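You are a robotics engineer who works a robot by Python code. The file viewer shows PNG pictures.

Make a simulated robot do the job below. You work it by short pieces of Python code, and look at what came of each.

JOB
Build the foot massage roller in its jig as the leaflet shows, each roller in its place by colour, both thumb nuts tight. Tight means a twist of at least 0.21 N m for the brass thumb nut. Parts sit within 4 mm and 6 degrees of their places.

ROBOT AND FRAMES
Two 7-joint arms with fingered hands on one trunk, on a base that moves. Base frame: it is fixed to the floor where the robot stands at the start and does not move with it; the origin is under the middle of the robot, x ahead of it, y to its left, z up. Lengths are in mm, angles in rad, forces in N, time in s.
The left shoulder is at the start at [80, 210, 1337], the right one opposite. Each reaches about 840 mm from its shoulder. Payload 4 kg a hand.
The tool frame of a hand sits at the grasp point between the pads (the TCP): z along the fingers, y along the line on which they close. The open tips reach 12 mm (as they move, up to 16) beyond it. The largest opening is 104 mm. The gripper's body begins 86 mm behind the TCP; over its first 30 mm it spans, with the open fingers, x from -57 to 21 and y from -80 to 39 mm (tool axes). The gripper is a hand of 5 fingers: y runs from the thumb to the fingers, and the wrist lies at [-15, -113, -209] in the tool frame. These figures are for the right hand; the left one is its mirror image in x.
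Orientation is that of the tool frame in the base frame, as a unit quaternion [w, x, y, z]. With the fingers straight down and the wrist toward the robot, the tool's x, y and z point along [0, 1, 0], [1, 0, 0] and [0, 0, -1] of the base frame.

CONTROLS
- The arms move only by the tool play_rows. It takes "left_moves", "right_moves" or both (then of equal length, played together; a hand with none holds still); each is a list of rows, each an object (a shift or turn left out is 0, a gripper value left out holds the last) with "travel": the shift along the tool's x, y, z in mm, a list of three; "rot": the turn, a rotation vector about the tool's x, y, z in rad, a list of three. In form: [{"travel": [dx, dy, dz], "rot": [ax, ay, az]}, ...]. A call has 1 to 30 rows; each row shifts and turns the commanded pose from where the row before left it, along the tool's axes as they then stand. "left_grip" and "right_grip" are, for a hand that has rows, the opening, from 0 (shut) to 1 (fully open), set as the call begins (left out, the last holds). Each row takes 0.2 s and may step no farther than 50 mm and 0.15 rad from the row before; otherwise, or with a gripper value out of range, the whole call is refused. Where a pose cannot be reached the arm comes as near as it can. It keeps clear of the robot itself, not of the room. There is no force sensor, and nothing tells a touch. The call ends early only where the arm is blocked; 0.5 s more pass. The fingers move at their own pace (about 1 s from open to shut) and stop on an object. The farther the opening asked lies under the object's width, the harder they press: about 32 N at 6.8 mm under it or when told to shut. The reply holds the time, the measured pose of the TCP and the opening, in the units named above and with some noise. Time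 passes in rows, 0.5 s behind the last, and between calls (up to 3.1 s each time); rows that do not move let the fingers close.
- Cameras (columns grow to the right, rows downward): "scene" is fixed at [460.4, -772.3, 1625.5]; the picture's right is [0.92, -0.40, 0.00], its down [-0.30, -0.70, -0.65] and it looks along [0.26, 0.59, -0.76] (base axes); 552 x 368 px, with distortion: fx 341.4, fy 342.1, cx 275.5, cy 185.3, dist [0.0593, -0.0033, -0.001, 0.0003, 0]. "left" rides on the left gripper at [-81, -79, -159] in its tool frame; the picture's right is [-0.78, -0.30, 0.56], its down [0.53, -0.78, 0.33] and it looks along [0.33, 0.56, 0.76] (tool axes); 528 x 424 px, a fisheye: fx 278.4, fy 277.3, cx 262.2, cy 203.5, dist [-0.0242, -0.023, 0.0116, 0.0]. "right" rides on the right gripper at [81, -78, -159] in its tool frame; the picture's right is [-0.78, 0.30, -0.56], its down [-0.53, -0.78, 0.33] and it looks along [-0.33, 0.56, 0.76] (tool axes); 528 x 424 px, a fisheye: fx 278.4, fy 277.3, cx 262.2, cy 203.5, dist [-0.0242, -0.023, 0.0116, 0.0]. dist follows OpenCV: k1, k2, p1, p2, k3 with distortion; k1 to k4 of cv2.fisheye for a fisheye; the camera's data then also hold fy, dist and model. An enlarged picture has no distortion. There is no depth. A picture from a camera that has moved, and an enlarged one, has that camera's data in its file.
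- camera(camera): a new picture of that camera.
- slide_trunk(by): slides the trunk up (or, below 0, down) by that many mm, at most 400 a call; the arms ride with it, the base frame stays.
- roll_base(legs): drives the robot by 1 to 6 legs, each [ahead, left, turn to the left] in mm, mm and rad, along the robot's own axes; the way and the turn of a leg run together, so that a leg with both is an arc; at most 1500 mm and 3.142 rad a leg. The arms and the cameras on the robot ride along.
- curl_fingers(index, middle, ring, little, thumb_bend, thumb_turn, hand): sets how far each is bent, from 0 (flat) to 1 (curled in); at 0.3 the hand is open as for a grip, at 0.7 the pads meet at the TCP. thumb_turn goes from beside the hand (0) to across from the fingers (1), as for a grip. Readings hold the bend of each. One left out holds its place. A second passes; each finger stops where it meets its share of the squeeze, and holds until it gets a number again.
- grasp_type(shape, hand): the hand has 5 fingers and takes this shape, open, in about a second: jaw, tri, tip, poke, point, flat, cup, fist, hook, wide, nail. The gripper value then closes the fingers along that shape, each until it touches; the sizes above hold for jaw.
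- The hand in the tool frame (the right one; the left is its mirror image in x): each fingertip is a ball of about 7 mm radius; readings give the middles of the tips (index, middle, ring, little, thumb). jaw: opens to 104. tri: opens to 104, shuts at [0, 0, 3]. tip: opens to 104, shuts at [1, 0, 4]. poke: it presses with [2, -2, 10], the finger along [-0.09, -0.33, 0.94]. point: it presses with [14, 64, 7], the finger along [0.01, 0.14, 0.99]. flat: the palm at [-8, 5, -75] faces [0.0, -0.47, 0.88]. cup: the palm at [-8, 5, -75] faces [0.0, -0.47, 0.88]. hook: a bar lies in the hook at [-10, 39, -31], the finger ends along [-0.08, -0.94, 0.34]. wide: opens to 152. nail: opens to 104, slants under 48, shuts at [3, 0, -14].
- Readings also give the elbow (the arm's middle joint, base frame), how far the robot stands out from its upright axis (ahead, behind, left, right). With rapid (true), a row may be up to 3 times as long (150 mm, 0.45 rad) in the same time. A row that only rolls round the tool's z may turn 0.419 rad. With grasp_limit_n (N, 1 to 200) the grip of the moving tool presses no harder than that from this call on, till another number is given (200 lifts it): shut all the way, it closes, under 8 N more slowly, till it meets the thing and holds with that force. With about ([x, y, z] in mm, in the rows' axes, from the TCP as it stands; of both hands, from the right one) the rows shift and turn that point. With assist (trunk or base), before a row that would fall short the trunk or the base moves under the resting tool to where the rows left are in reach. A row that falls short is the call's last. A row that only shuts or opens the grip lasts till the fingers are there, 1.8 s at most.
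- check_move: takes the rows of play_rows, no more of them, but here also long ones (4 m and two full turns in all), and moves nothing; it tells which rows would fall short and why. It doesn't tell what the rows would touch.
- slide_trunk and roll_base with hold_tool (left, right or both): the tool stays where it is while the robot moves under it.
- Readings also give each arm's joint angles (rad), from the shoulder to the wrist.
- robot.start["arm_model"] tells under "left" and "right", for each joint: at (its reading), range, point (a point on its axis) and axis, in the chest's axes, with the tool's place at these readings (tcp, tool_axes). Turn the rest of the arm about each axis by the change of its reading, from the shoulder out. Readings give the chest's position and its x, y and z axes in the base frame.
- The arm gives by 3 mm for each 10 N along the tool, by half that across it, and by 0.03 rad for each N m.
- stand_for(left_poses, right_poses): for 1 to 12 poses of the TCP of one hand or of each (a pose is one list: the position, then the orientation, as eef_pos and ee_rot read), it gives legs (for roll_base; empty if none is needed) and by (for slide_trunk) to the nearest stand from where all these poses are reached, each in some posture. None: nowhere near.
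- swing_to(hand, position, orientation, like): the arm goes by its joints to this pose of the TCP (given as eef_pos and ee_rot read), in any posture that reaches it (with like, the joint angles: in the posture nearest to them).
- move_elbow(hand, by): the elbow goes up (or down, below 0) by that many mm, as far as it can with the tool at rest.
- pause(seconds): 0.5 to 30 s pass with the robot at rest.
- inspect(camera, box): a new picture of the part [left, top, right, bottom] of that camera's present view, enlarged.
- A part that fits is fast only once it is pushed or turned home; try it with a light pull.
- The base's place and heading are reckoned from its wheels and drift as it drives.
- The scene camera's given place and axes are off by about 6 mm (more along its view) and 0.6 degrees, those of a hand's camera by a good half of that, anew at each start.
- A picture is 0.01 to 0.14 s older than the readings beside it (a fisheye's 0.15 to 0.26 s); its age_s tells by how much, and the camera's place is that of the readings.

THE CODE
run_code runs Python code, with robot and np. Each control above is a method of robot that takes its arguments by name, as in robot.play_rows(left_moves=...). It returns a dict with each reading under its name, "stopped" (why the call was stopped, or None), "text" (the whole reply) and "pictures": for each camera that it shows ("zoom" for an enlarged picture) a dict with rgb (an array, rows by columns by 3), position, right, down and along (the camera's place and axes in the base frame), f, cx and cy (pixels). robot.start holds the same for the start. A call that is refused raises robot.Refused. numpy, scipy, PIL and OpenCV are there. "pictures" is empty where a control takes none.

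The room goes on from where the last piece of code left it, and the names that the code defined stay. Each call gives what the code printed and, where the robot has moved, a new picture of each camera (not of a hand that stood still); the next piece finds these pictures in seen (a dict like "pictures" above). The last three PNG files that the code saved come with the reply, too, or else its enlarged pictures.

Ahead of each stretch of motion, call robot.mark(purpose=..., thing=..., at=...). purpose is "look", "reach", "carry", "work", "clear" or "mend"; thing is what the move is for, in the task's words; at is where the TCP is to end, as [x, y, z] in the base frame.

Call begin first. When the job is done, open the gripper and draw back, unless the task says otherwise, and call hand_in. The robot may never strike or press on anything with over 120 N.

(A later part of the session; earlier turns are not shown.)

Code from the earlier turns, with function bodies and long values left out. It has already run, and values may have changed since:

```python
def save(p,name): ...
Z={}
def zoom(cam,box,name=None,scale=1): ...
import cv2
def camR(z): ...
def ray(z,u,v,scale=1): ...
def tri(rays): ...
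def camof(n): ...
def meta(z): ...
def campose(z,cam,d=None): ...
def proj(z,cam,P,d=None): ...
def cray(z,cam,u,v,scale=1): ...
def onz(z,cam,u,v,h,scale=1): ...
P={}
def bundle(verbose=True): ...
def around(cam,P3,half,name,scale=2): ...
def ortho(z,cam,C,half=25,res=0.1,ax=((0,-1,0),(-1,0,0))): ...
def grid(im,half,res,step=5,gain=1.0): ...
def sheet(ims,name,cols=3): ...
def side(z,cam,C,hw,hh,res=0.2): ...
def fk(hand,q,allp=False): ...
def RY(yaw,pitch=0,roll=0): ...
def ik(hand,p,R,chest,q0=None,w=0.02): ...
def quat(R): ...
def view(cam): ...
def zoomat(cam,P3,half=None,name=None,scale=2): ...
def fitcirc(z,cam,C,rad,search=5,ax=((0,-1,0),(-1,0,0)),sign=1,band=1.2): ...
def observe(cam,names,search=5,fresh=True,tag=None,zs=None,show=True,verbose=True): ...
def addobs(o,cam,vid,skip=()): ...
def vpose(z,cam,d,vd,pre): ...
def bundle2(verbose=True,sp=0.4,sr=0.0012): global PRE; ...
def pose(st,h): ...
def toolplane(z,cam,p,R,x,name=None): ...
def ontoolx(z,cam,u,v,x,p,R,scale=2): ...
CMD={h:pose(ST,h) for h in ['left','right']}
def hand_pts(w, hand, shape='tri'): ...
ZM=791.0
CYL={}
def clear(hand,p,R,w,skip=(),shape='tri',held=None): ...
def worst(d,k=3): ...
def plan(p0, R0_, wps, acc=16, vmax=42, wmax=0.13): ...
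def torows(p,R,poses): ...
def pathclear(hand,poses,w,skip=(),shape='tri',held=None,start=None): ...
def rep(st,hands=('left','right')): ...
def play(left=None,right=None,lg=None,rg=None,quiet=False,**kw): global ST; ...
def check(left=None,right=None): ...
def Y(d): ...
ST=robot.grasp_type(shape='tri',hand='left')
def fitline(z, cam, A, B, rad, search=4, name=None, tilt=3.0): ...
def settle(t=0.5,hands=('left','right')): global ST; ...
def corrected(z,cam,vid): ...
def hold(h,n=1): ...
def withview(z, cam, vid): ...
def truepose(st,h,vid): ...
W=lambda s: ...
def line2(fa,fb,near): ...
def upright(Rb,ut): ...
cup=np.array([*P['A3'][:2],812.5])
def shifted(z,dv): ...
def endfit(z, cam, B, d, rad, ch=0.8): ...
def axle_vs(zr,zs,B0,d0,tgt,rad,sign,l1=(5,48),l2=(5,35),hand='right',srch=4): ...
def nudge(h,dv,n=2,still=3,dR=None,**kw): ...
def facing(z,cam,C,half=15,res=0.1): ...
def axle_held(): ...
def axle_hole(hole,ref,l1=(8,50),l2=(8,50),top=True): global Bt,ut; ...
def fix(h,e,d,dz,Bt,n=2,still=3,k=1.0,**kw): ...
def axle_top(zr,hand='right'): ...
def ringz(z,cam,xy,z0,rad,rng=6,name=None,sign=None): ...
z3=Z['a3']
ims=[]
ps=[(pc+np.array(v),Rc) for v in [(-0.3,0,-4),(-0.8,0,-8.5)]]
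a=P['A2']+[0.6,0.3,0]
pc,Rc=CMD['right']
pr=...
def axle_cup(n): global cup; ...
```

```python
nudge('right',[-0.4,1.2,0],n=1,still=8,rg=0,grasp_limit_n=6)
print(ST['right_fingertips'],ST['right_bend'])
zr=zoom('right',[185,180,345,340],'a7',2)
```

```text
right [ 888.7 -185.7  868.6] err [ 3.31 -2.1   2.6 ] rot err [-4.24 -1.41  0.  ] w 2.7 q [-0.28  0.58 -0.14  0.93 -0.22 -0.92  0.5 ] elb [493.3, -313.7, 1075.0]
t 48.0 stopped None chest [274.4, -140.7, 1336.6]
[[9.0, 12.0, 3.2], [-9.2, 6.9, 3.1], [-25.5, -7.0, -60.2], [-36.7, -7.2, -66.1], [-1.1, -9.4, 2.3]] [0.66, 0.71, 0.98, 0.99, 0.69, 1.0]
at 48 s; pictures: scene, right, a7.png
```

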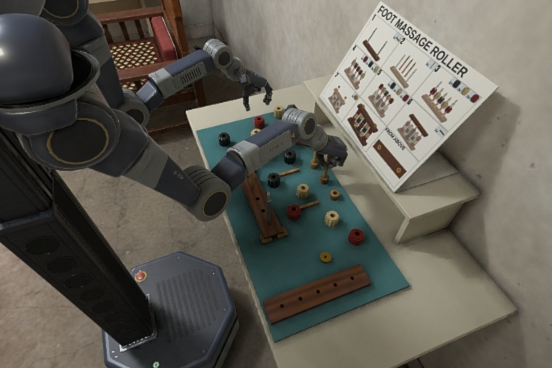

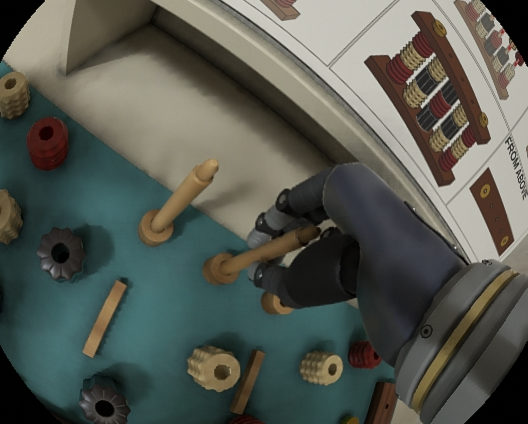

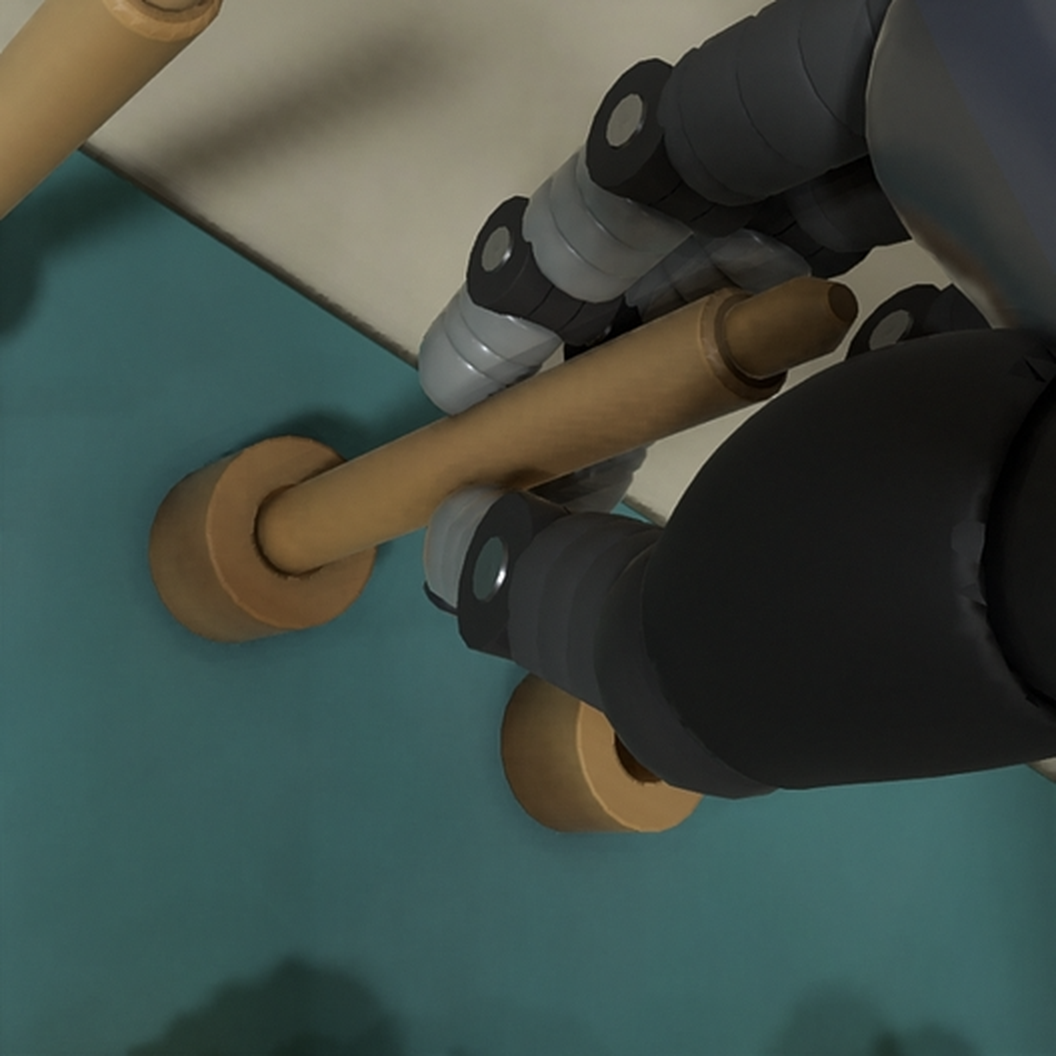

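```python
p,R=pose(ST,'right'); zs=zoomat('scene',cup+[0,0,35],46)
B,d,a_,sh=axle_vs(zr,zs,cup+[0,0,-22],np.array([0.04,0.01,1.]),cup,14,-1,l1=(82,118),l2=(36,55))
B=B+d*(790.5-B[2])/d[2]; Bt=(B-sh-p)@R; ut=d@R; print(Bt,ut*1000)
CYL.pop('A2',None)
Rn=upright(Y(0),ut); h=P['H2']; pt=h+[0,0,8]-Rn@Bt
pc,Rc=CMD['right']
pr=plan(pc,Rc,[(pc+[-1,0,28],Rc,12,1),(pc+[-30,0,37],Rc,22,12),([790,-178,926],Rn,42,40),(pt+[12,0,30],Rn,42,25),(pt,Rn,12)])
print(pt,len(pr),pathclear('right',pr,6,skip=['A2cup','mat'],held=axle_held()))
```

```text
target scene [ 885.01 -184.74  812.5 ] 13.701177108912933 0.6388888888888888 hand [ 885.11 -184.88  812.5 ] 13.818621840558286 0.7777777777777778
r 5.981543200310243 5.848987330115995 sc 0.8804148402284461 0.8104737327983356 ends 3.1874137799039763 -7.695017715250766
bottom-target [ -0.67  -1.34 -24.25] tilt mrad [36.67 21.98]
[-0.14 -4.29 78.1 ] [  17.74   38.08 -999.12]
[ 660.9  -178.28  893.09] 11 [('shelf', 3.7), ('rail', 6.9), ('C5', 14.4), ('leaflet', 20.9)]
at 48 s; pictures: v.png
```

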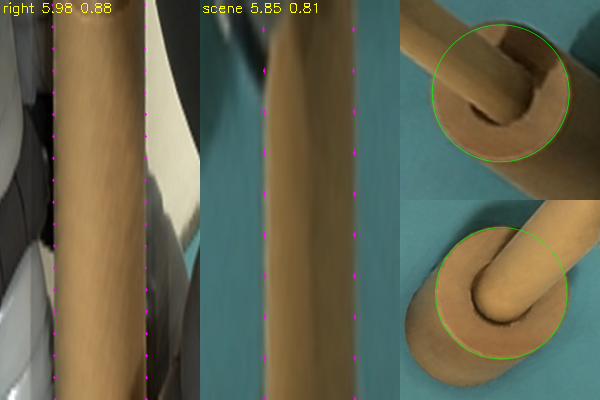

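```python
p1=plan(pc,Rc,[(pc+[-1,0,28],Rc,12)])
p2=plan(*p1[-1],[(pc+[-30,0,37],Rc,22,12),([790,-178,926],Rn,42,40),(pt+[12,0,30],Rn,42,25),(pt,Rn,12)],acc=13)
pr=p1+p2
print([q[0] for q in pr[:7]])
robot.mark(purpose='carry',thing='wooden axle',at=[float(x) for x in pt])
play(right=pr+[pr[-1]]*3)
print(ST['right_fingertips'])
e,d,Bt2,ut2=axle_hole('H2','H3')
```

```text
[array([ 885.22, -183.6 ,  870.86]), array([ 884.89, -183.6 ,  880.  ]), array([ 884.56, -183.6 ,  889.14]), array([ 884.39, -183.6 ,  894.  ]), array([ 878.87, -183.6 ,  895.71]), array([ 862.85, -183.57,  900.7 ]), array([ 836.58, -181.99,  909.61])]
right [ 660.2 -178.3  892.7] err [-0.7  -0.02 -0.39] rot err [-0.77  1.33 -0.  ] w 2.1 q [-0.41 -0.11 -0.25  1.8  -0.45 -1.15  0.73] elb [305.3, -377.7, 1040.4]
t 51.9 stopped None chest [272.6, -141.4, 1336.0]
[[8.7, 11.6, 5.3], [-9.2, 6.9, 3.1], [-24.9, -5.0, -64.6], [-37.5, -6.1, -70.6], [0.0, -9.0, 2.9]]
ref [ 658.63 -225.29  806.91] 1.0 shift [ 0.54 -0.79  0.  ] 1.0 r 5.98 6.04 sc 0.96 0.9 ends 2.18 1.78
bottom-hole [-1.69 -1.63  9.64] tilt mrad [40.46 18.91] in tool [-1.15 -4.94 76.02] [  35.84   77.15 -996.37]
at 52 s; pictures: scene, right, a7.png, a9.png, v.png
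```

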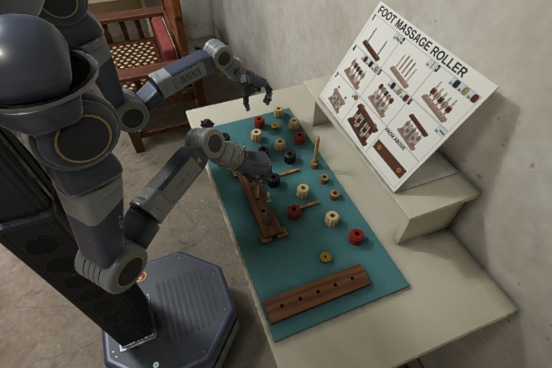

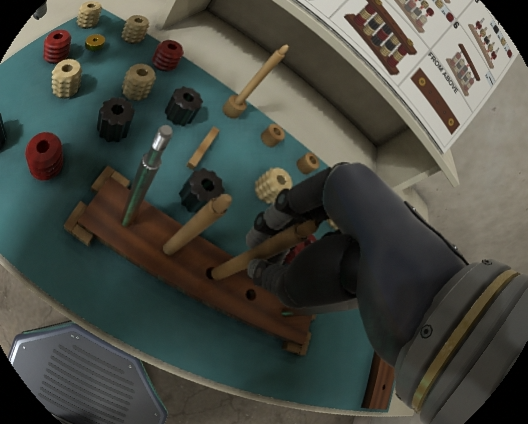

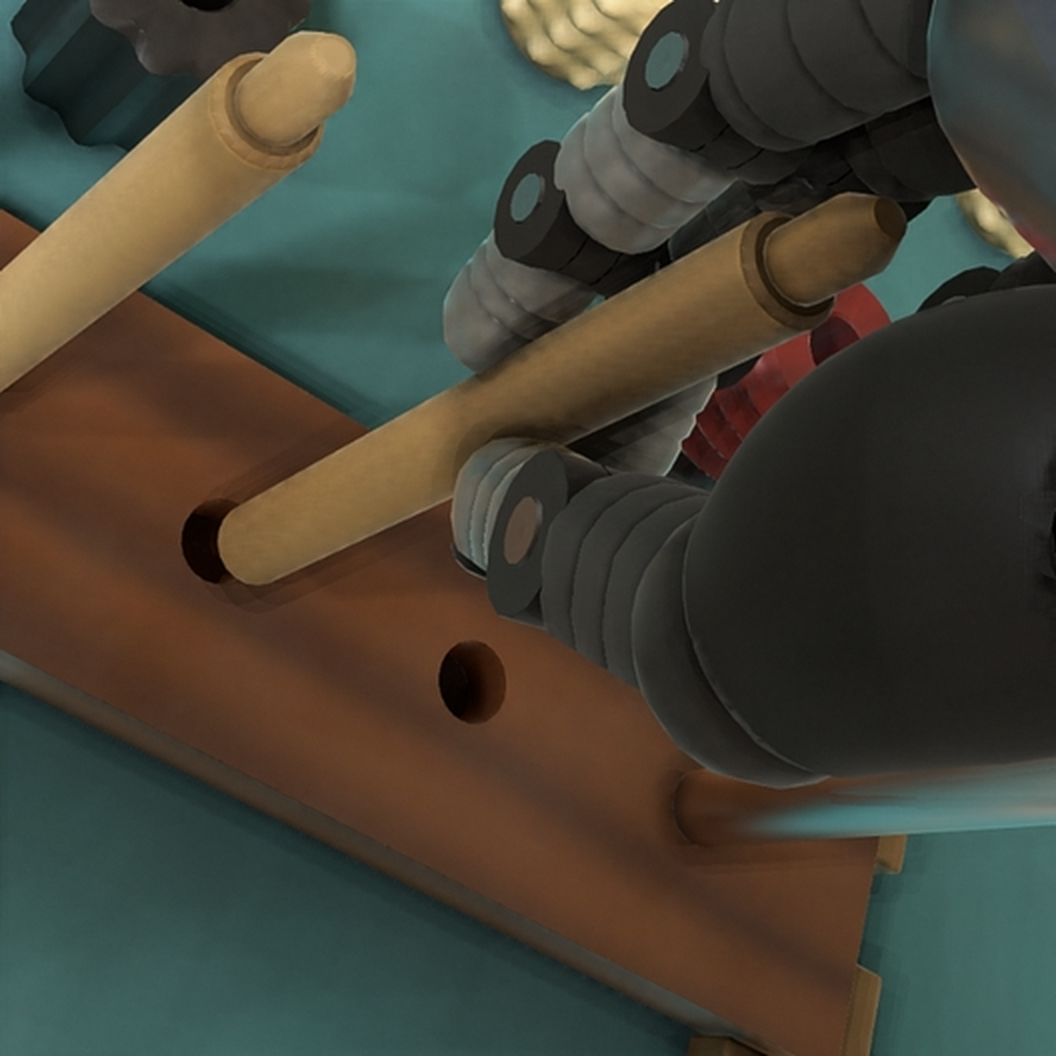

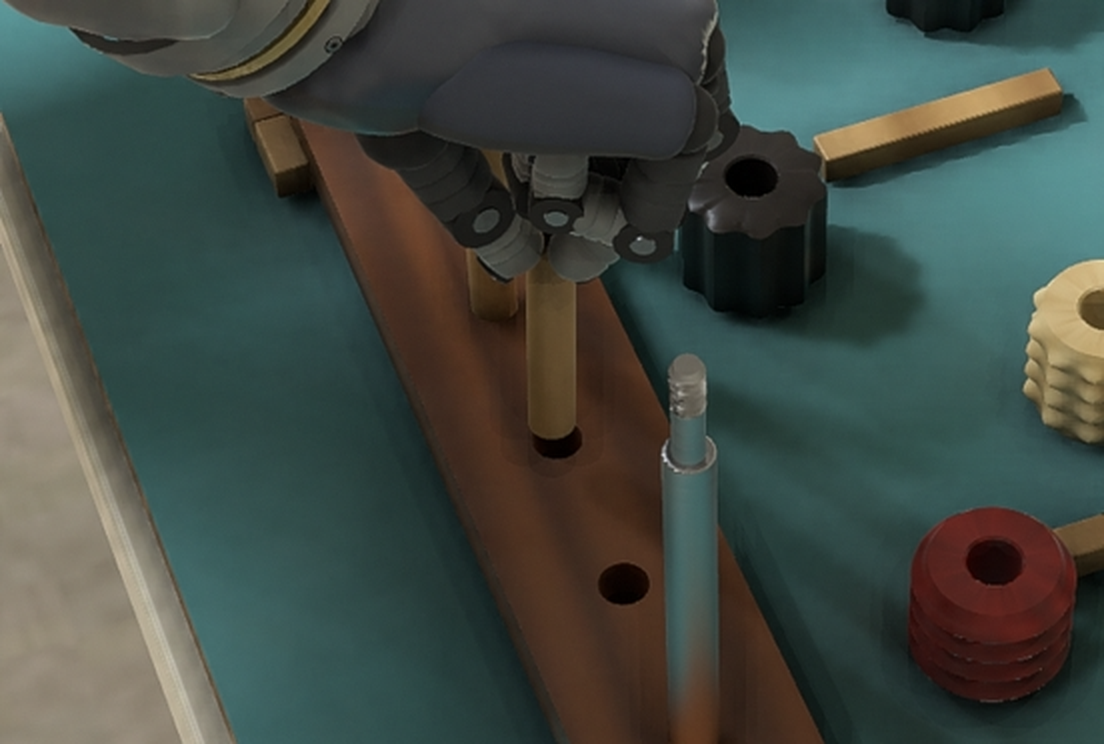

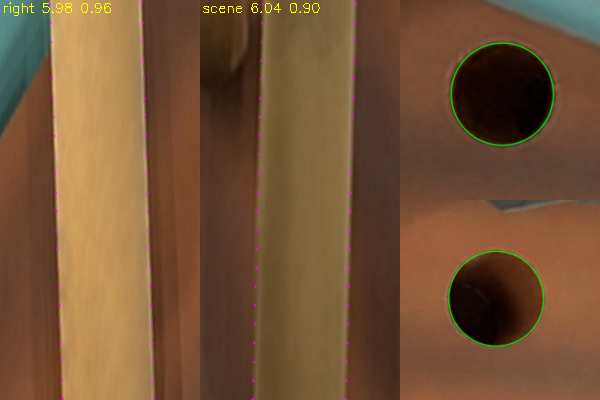

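```python
Bt,ut=Bt2,ut2
fix('right',e,d,-(e[2]-1.8),Bt,n=3)
e,d,Bt2,ut2=axle_hole('H2','H3',l1=(10,50),l2=(10,50))
```

```text
right [ 659.8 -177.5  886.3] err [0.29 0.59 1.05] rot err [-1.23 -2.04 -1.5 ] w 1.8 q [-0.42 -0.15 -0.26  1.79 -0.49 -1.07  0.78] elb [290.6, -382.6, 1044.2]
t 53.2 stopped None chest [272.6, -141.4, 1336.0]
ref [ 658.63 -225.3   806.91] 1.0 shift [ 0.89 -0.73  0.  ] 1.0 r 6.02 6.09 sc 0.96 0.91 ends -0.62 -0.68
bottom-hole [3.47 1.73 2.68] tilt mrad [-41.94 -16.07] in tool [-0.09 -3.13 76.76] [  19.28   38.66 -999.07]
at 53 s; pictures: scene, right, a7.png, a9.png, v.png
```

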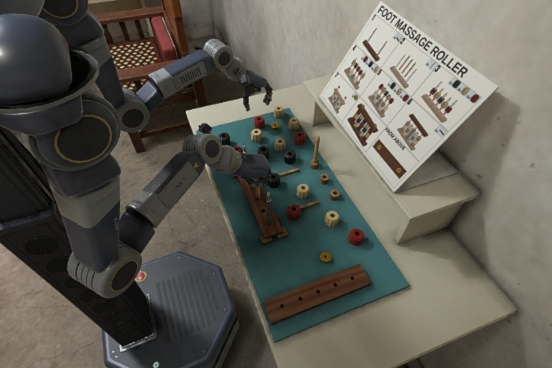

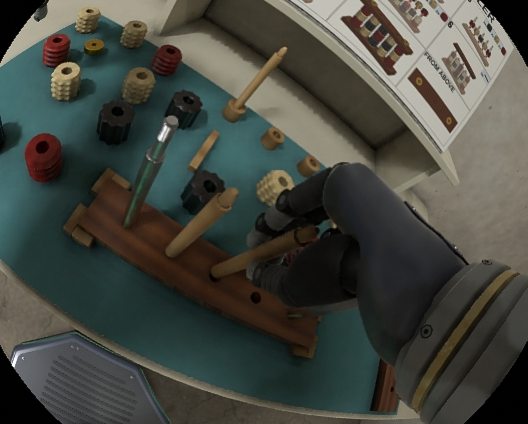

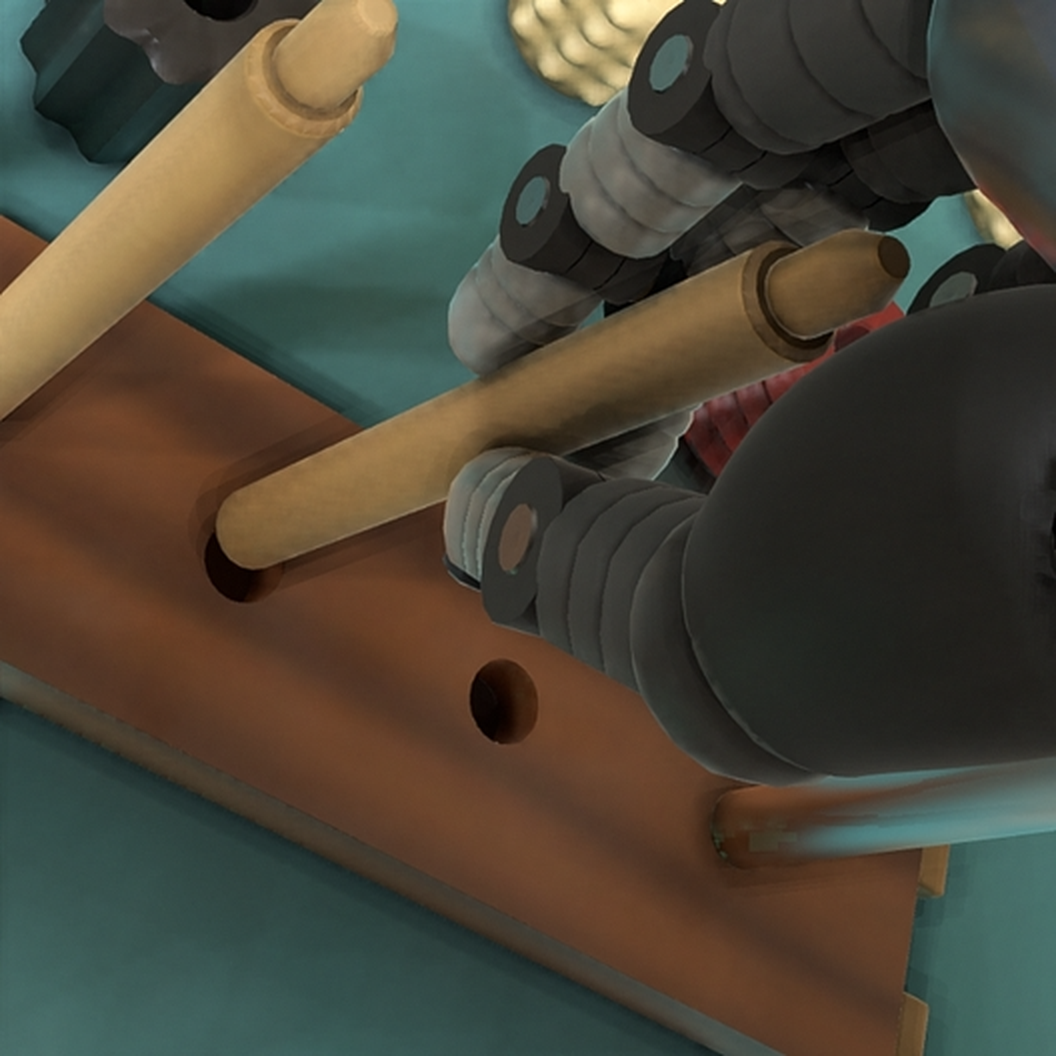

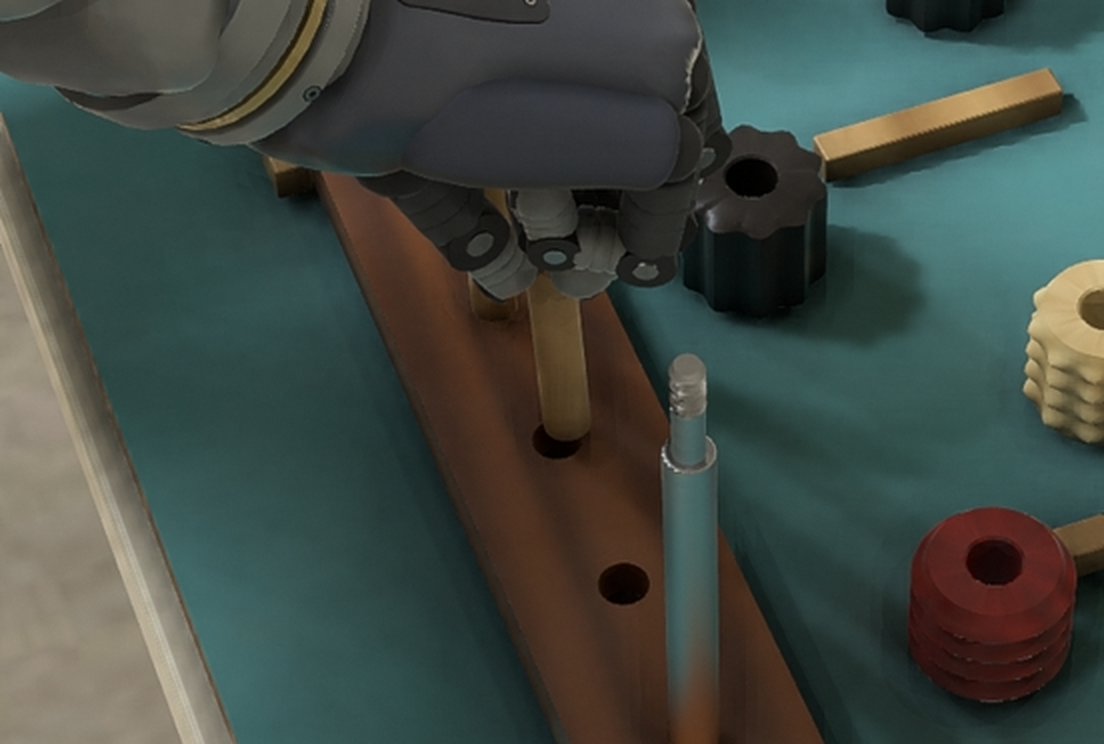

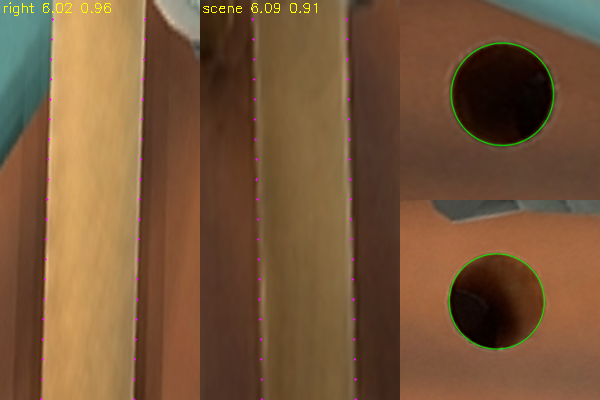

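```python
print(ST['right_fingertips'],ST['right_bend'])
Bt,ut=Bt2,ut2
settle(1.0,['right']); view('right'); view('scene'); print(ST['right_fingertips'],ST['right_bend'])
e,d,Bt2,ut2=axle_hole('H2','H3',l1=(10,50),l2=(10,50))
```

```text
[[9.3, 11.6, 3.4], [-9.2, 6.9, 3.1], [-24.9, -5.2, -61.3], [-36.9, -6.8, -67.0], [0.0, -9.0, 2.9]] [0.66, 0.7, 0.99, 1.0, 0.7, 1.0]
right [ 659.9 -177.5  886.4] err [0.39 0.59 1.15] rot err [-1.23 -2.04 -1.5 ] w 1.8 q [-0.42 -0.15 -0.26  1.79 -0.49 -1.07  0.77] elb [290.6, -382.6, 1044.2]
t 54.2 stopped None chest [272.6, -141.4, 1336.0]
[[9.3, 11.6, 3.4], [-9.2, 6.9, 3.1], [-24.9, -5.2, -61.3], [-36.9, -6.8, -67.0], [0.0, -9.0, 2.9]] [0.66, 0.7, 0.99, 1.0, 0.7, 1.0]
ref [ 658.64 -225.3   806.91] 1.0 shift [ 0.79 -0.63  0.  ] 1.0 r 6.0 6.1 sc 0.97 0.92 ends -0.28 -0.09
bottom-hole [3.51 1.64 2.6 ] tilt mrad [-41.94 -16.08] in tool [-0.28 -3.09 76.94] [  19.27   38.65 -999.07]
at 54 s; pictures: scene, a7.png, a9.png, v.png
```

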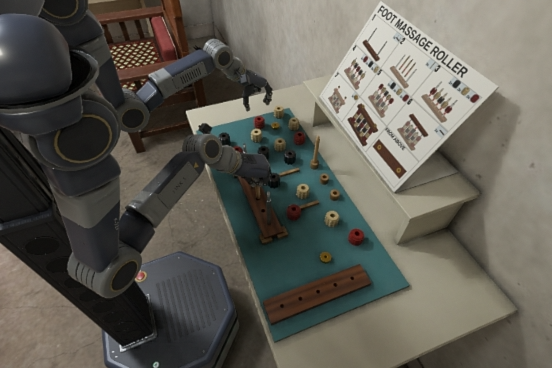

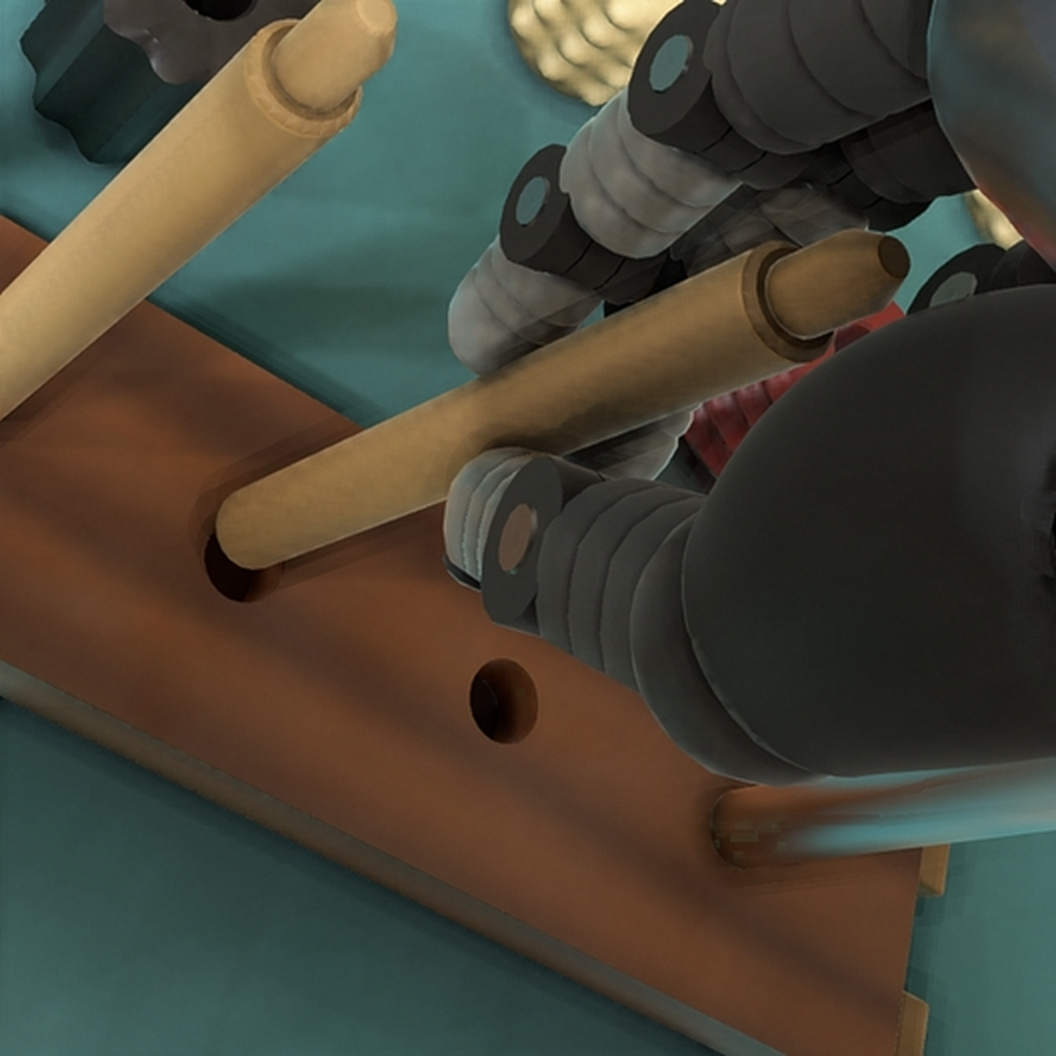

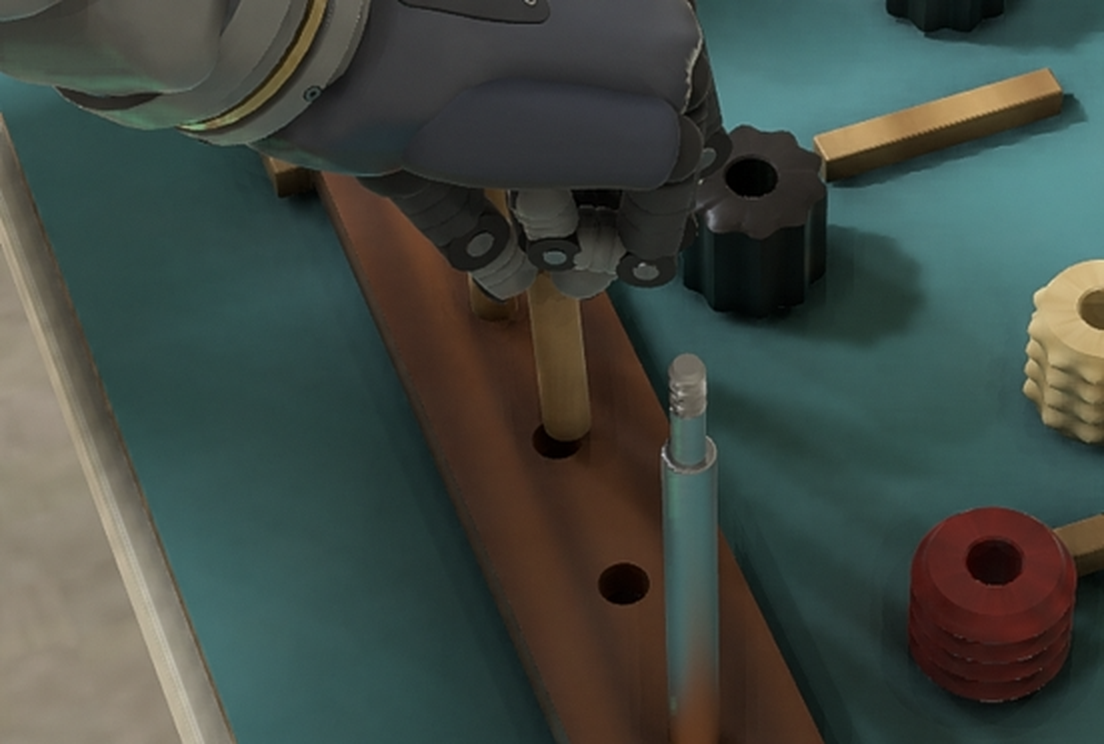

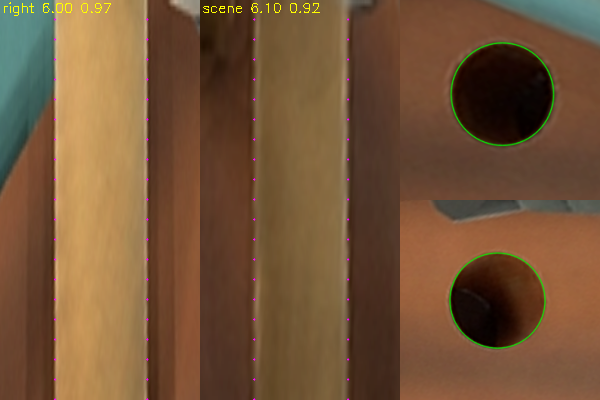

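```python
Bt,ut=Bt2,ut2
fix('right',e,d,-(e[2]-1.3),Bt,n=2)
e,d,Bt2,ut2=axle_hole('H2','H3',l1=(10,50),l2=(10,50))
```

```text
right [ 659.  -179.   883.4] err [-0.23 -0.51 -0.63] rot err [-3.55 -0.12 -2.76] w 1.8 q [-0.41 -0.12 -0.25  1.78 -0.46 -1.12  0.74] elb [299.0, -381.8, 1041.0]
t 55.3 stopped None chest [272.5, -141.4, 1336.0]
ref [ 658.63 -225.3   806.91] 1.0 shift [ 0.29 -0.94  0.  ] 0.9722222222222222 r 5.95 6.05 sc 0.97 0.9 ends 0.99 1.36
bottom-hole [-0.47 -1.01  0.68] tilt mrad [1.91 2.24] in tool [ 0.31 -2.27 75.81] [  19.26   38.64 -999.07]
at 55 s; pictures: scene, a7.png, a9.png, v.png
```

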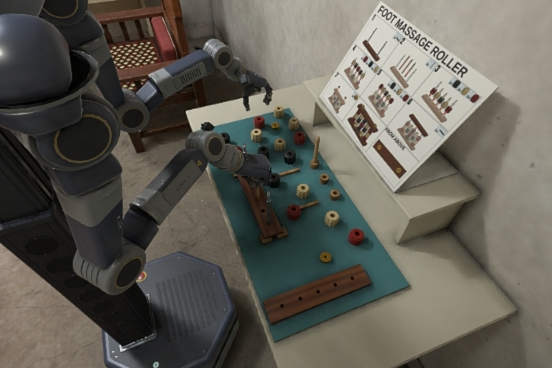

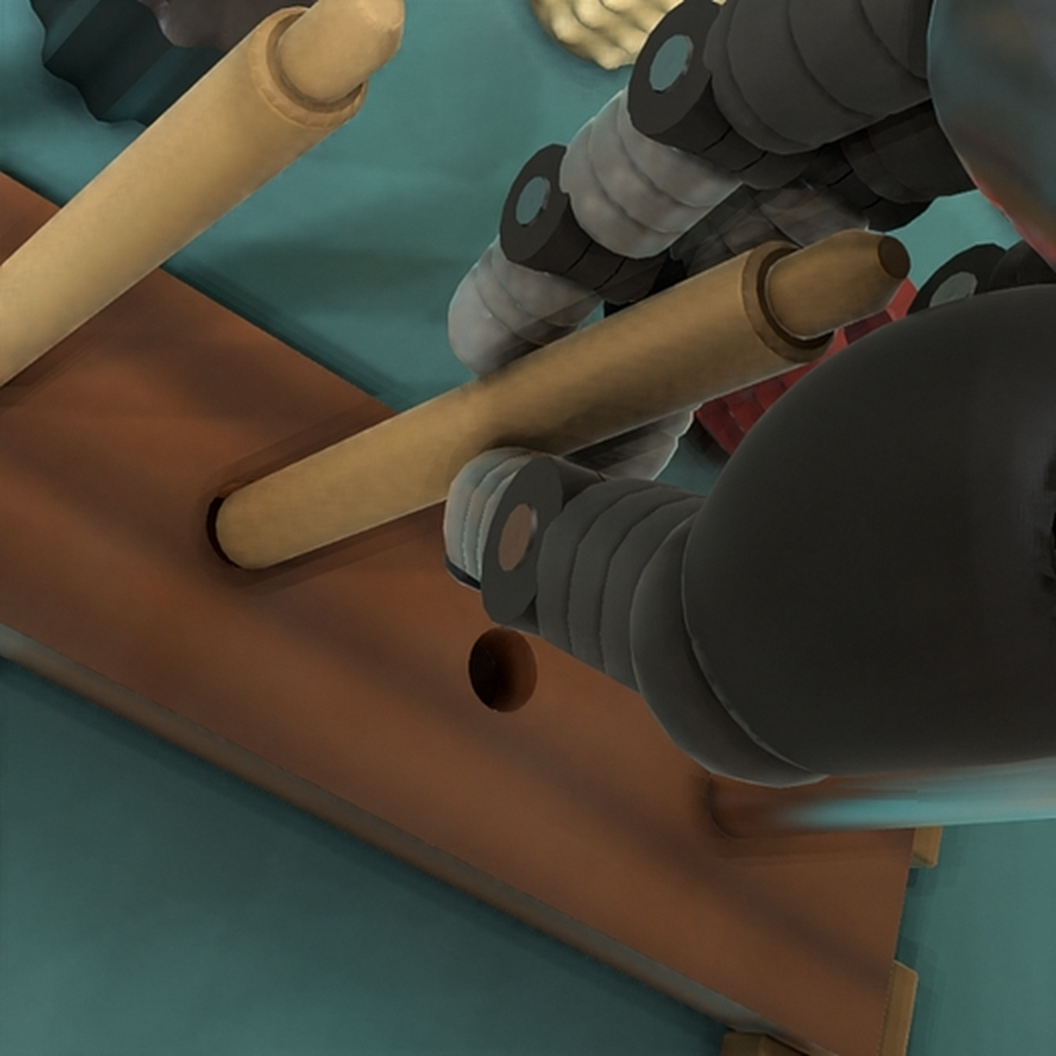

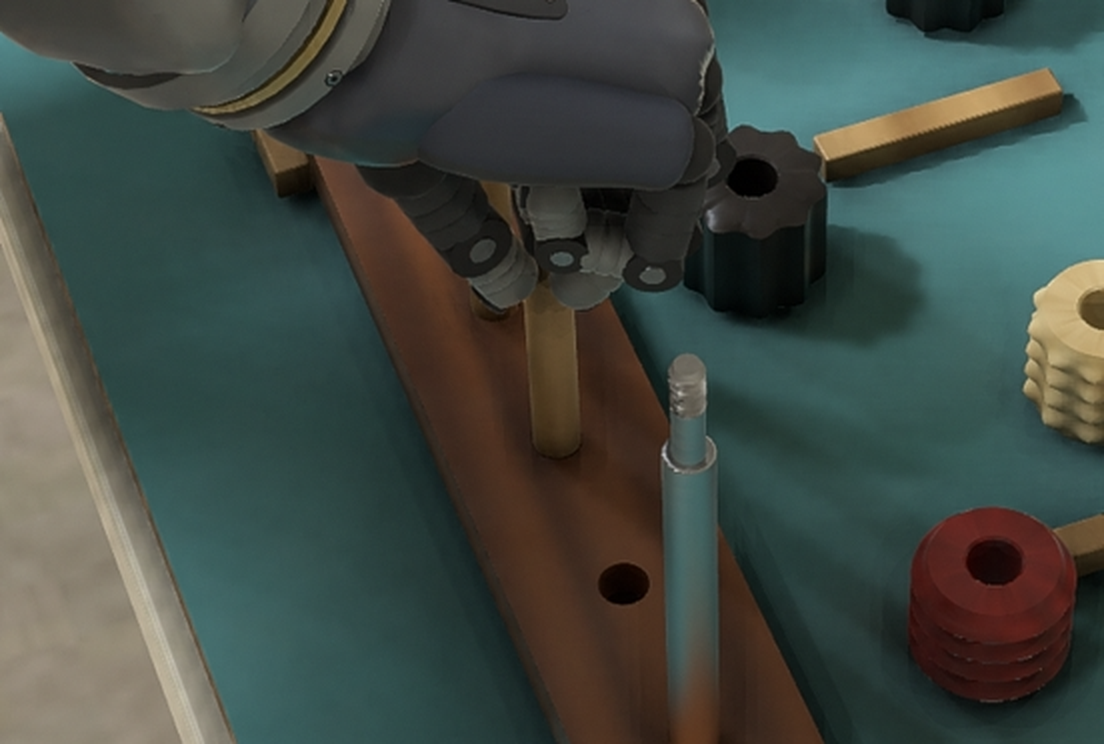

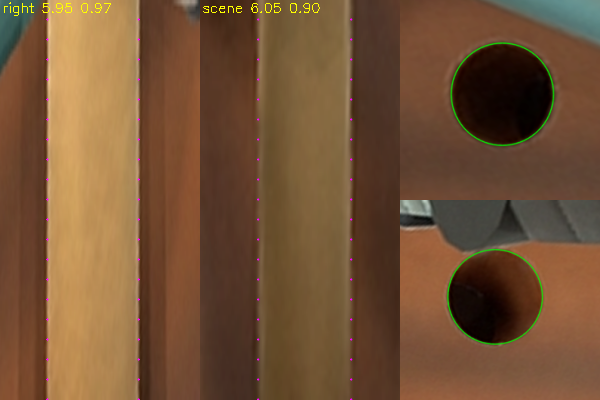

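```python
Bt,ut=Bt2,ut2
robot.mark(purpose='work',thing='wooden axle',at=[659,-178,870])
pc,Rc=CMD['right']
ps=[(pc+np.array(v),Rc) for v in [(0.1,1.0,0),(0.1,1.0,-1),(0,1.0,-2.3),(0,1.0,-3.8)]]
play(right=ps+[ps[-1]]*1)
e,d,Bt2,ut2=axle_hole('H2','H3',l1=(14,50),l2=(14,50))
```

```text
right [ 660.4 -178.1  880.6] err [ 1.17 -0.61  0.37] rot err [-3.55 -0.12 -2.76] w 3.4 q [-0.41 -0.12 -0.25  1.76 -0.46 -1.11  0.74] elb [306.1, -375.6, 1039.3]
t 56.6 stopped None chest [272.7, -141.3, 1336.0]
ref [ 658.64 -225.3   806.91] 1.0 shift [ 0.21 -0.49  0.  ] 1.0 r 6.05 6.03 sc 0.97 0.91 ends 3.02 -2.35
bottom-hole [-0.03  0.42 -1.78] tilt mrad [13.38 -8.76] in tool [ 0.39 -3.12 75.44] [   8.29   50.13 -998.71]
at 57 s; pictures: scene, right, a7.png, a9.png, v.png
```

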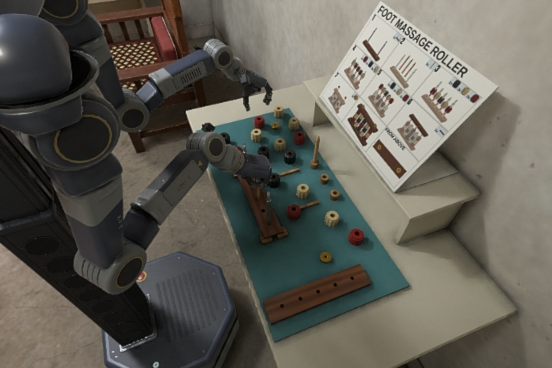

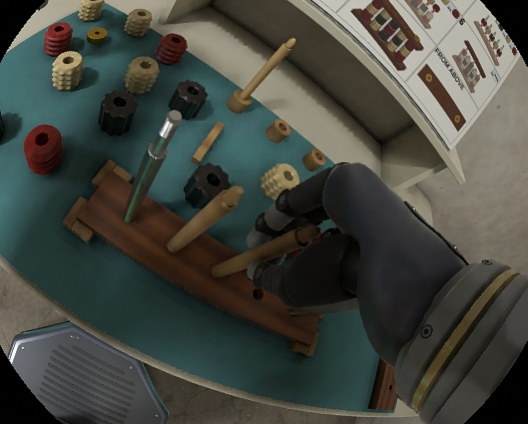

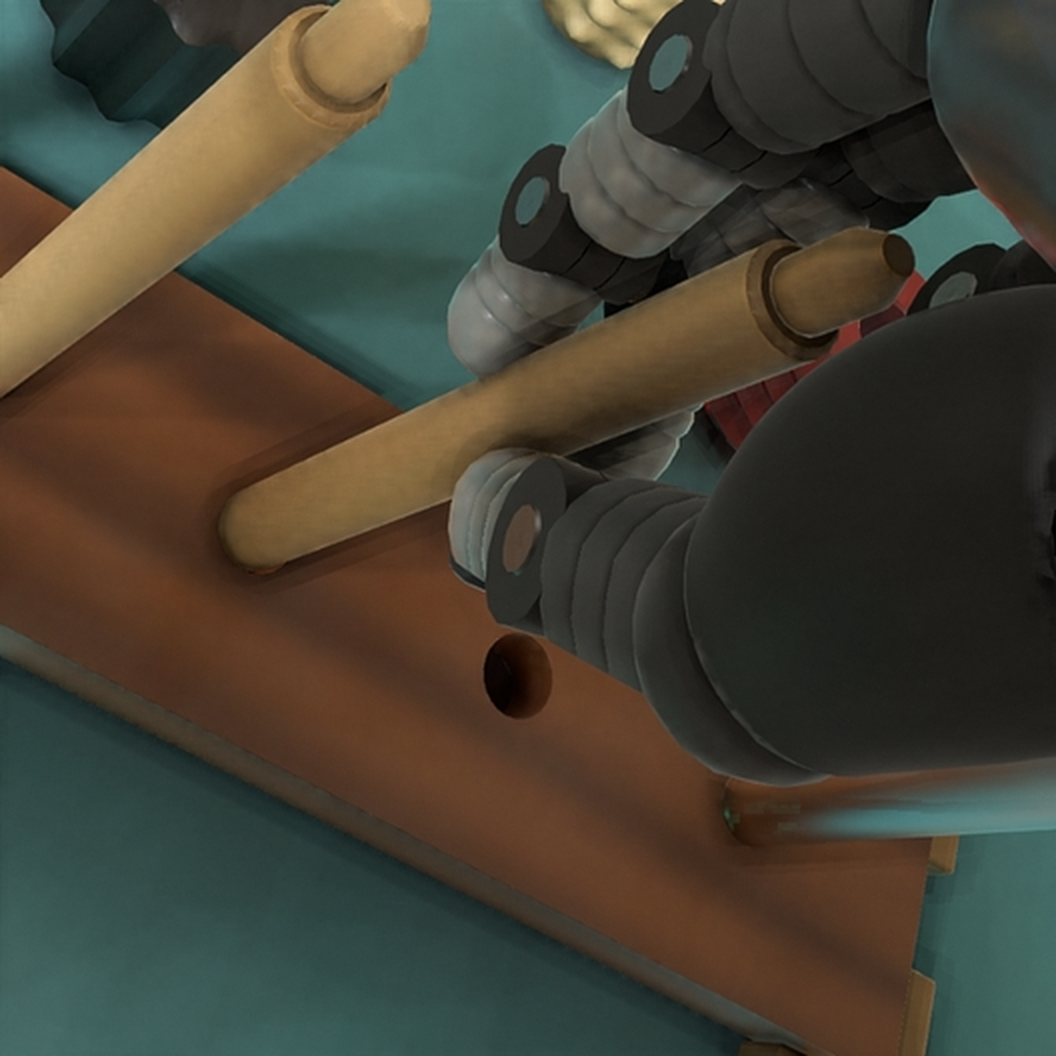

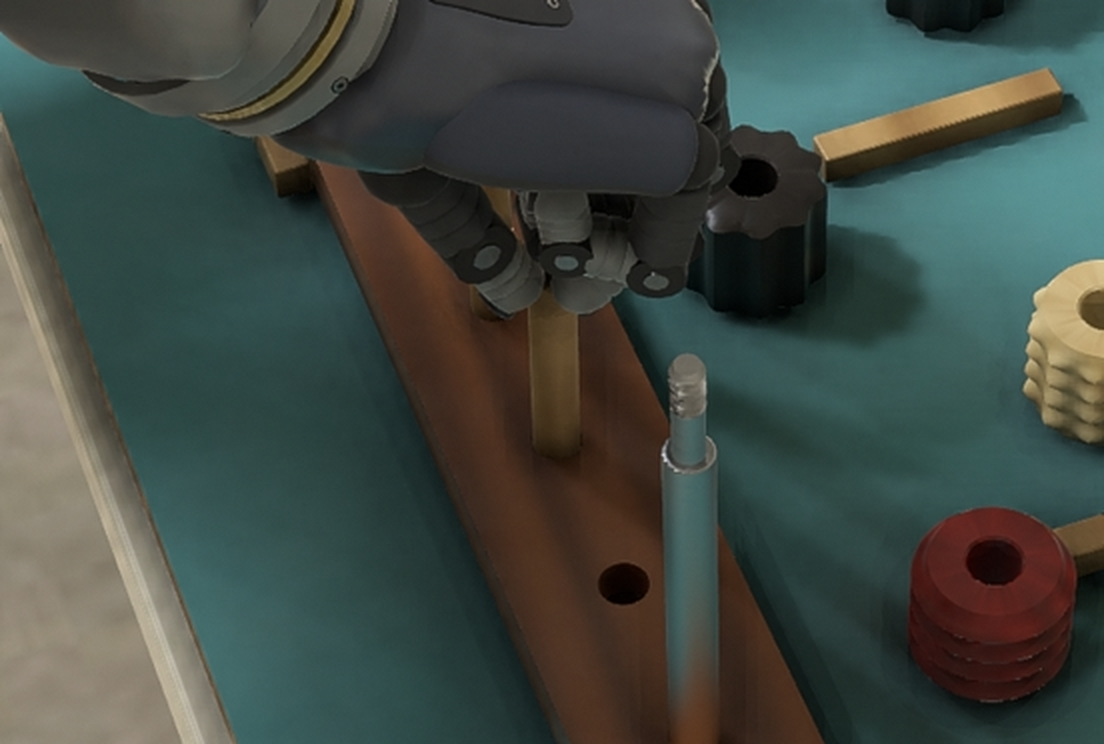

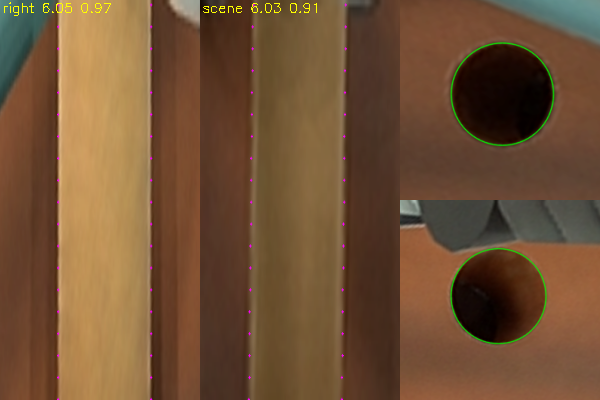

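```python
pc,Rc=CMD['right']
ps=[(pc+np.array(v),Rc) for v in [(-0.6,0.3,-3.5),(-1.2,0.5,-8),(-1.6,0.5,-12),(-2.2,0.5,-15),(-2.6,0.5,-17)]]
play(right=ps+[ps[-1]]*1); p_press=pose(ST,'right')[0]
zA=zoom('right',[185,190,335,340],'a7',2)
pc,Rc=CMD['right']
ps=[(pc+np.array(v),Rc) for v in [(0.8,0,4),(1.4,0,8)]]
play(right=ps+[ps[-1]]*1)
zB=zoom('right',[185,190,335,340],'a8',2)
```

```text
right [ 657.  -176.5  865.1] err [0.37 0.49 1.87] rot err [-0.72 -2.95 -2.73] w 2.3 q [-0.41 -0.13 -0.26  1.72 -0.48 -1.06  0.78] elb [295.8, -377.8, 1042.9]
t 58.1 stopped None chest [272.3, -141.4, 1336.0]
right [ 659.2 -177.7  871.2] err [ 1.17 -0.71 -0.03] rot err [-0.78 -0.15  0.12] w 2.6 q [-0.41 -0.12 -0.26  1.74 -0.47 -1.08  0.76] elb [298.4, -380.3, 1037.5]
t 58.9 stopped None chest [272.6, -141.3, 1336.0]
at 59 s; pictures: scene, right, a7.png, a8.png
```

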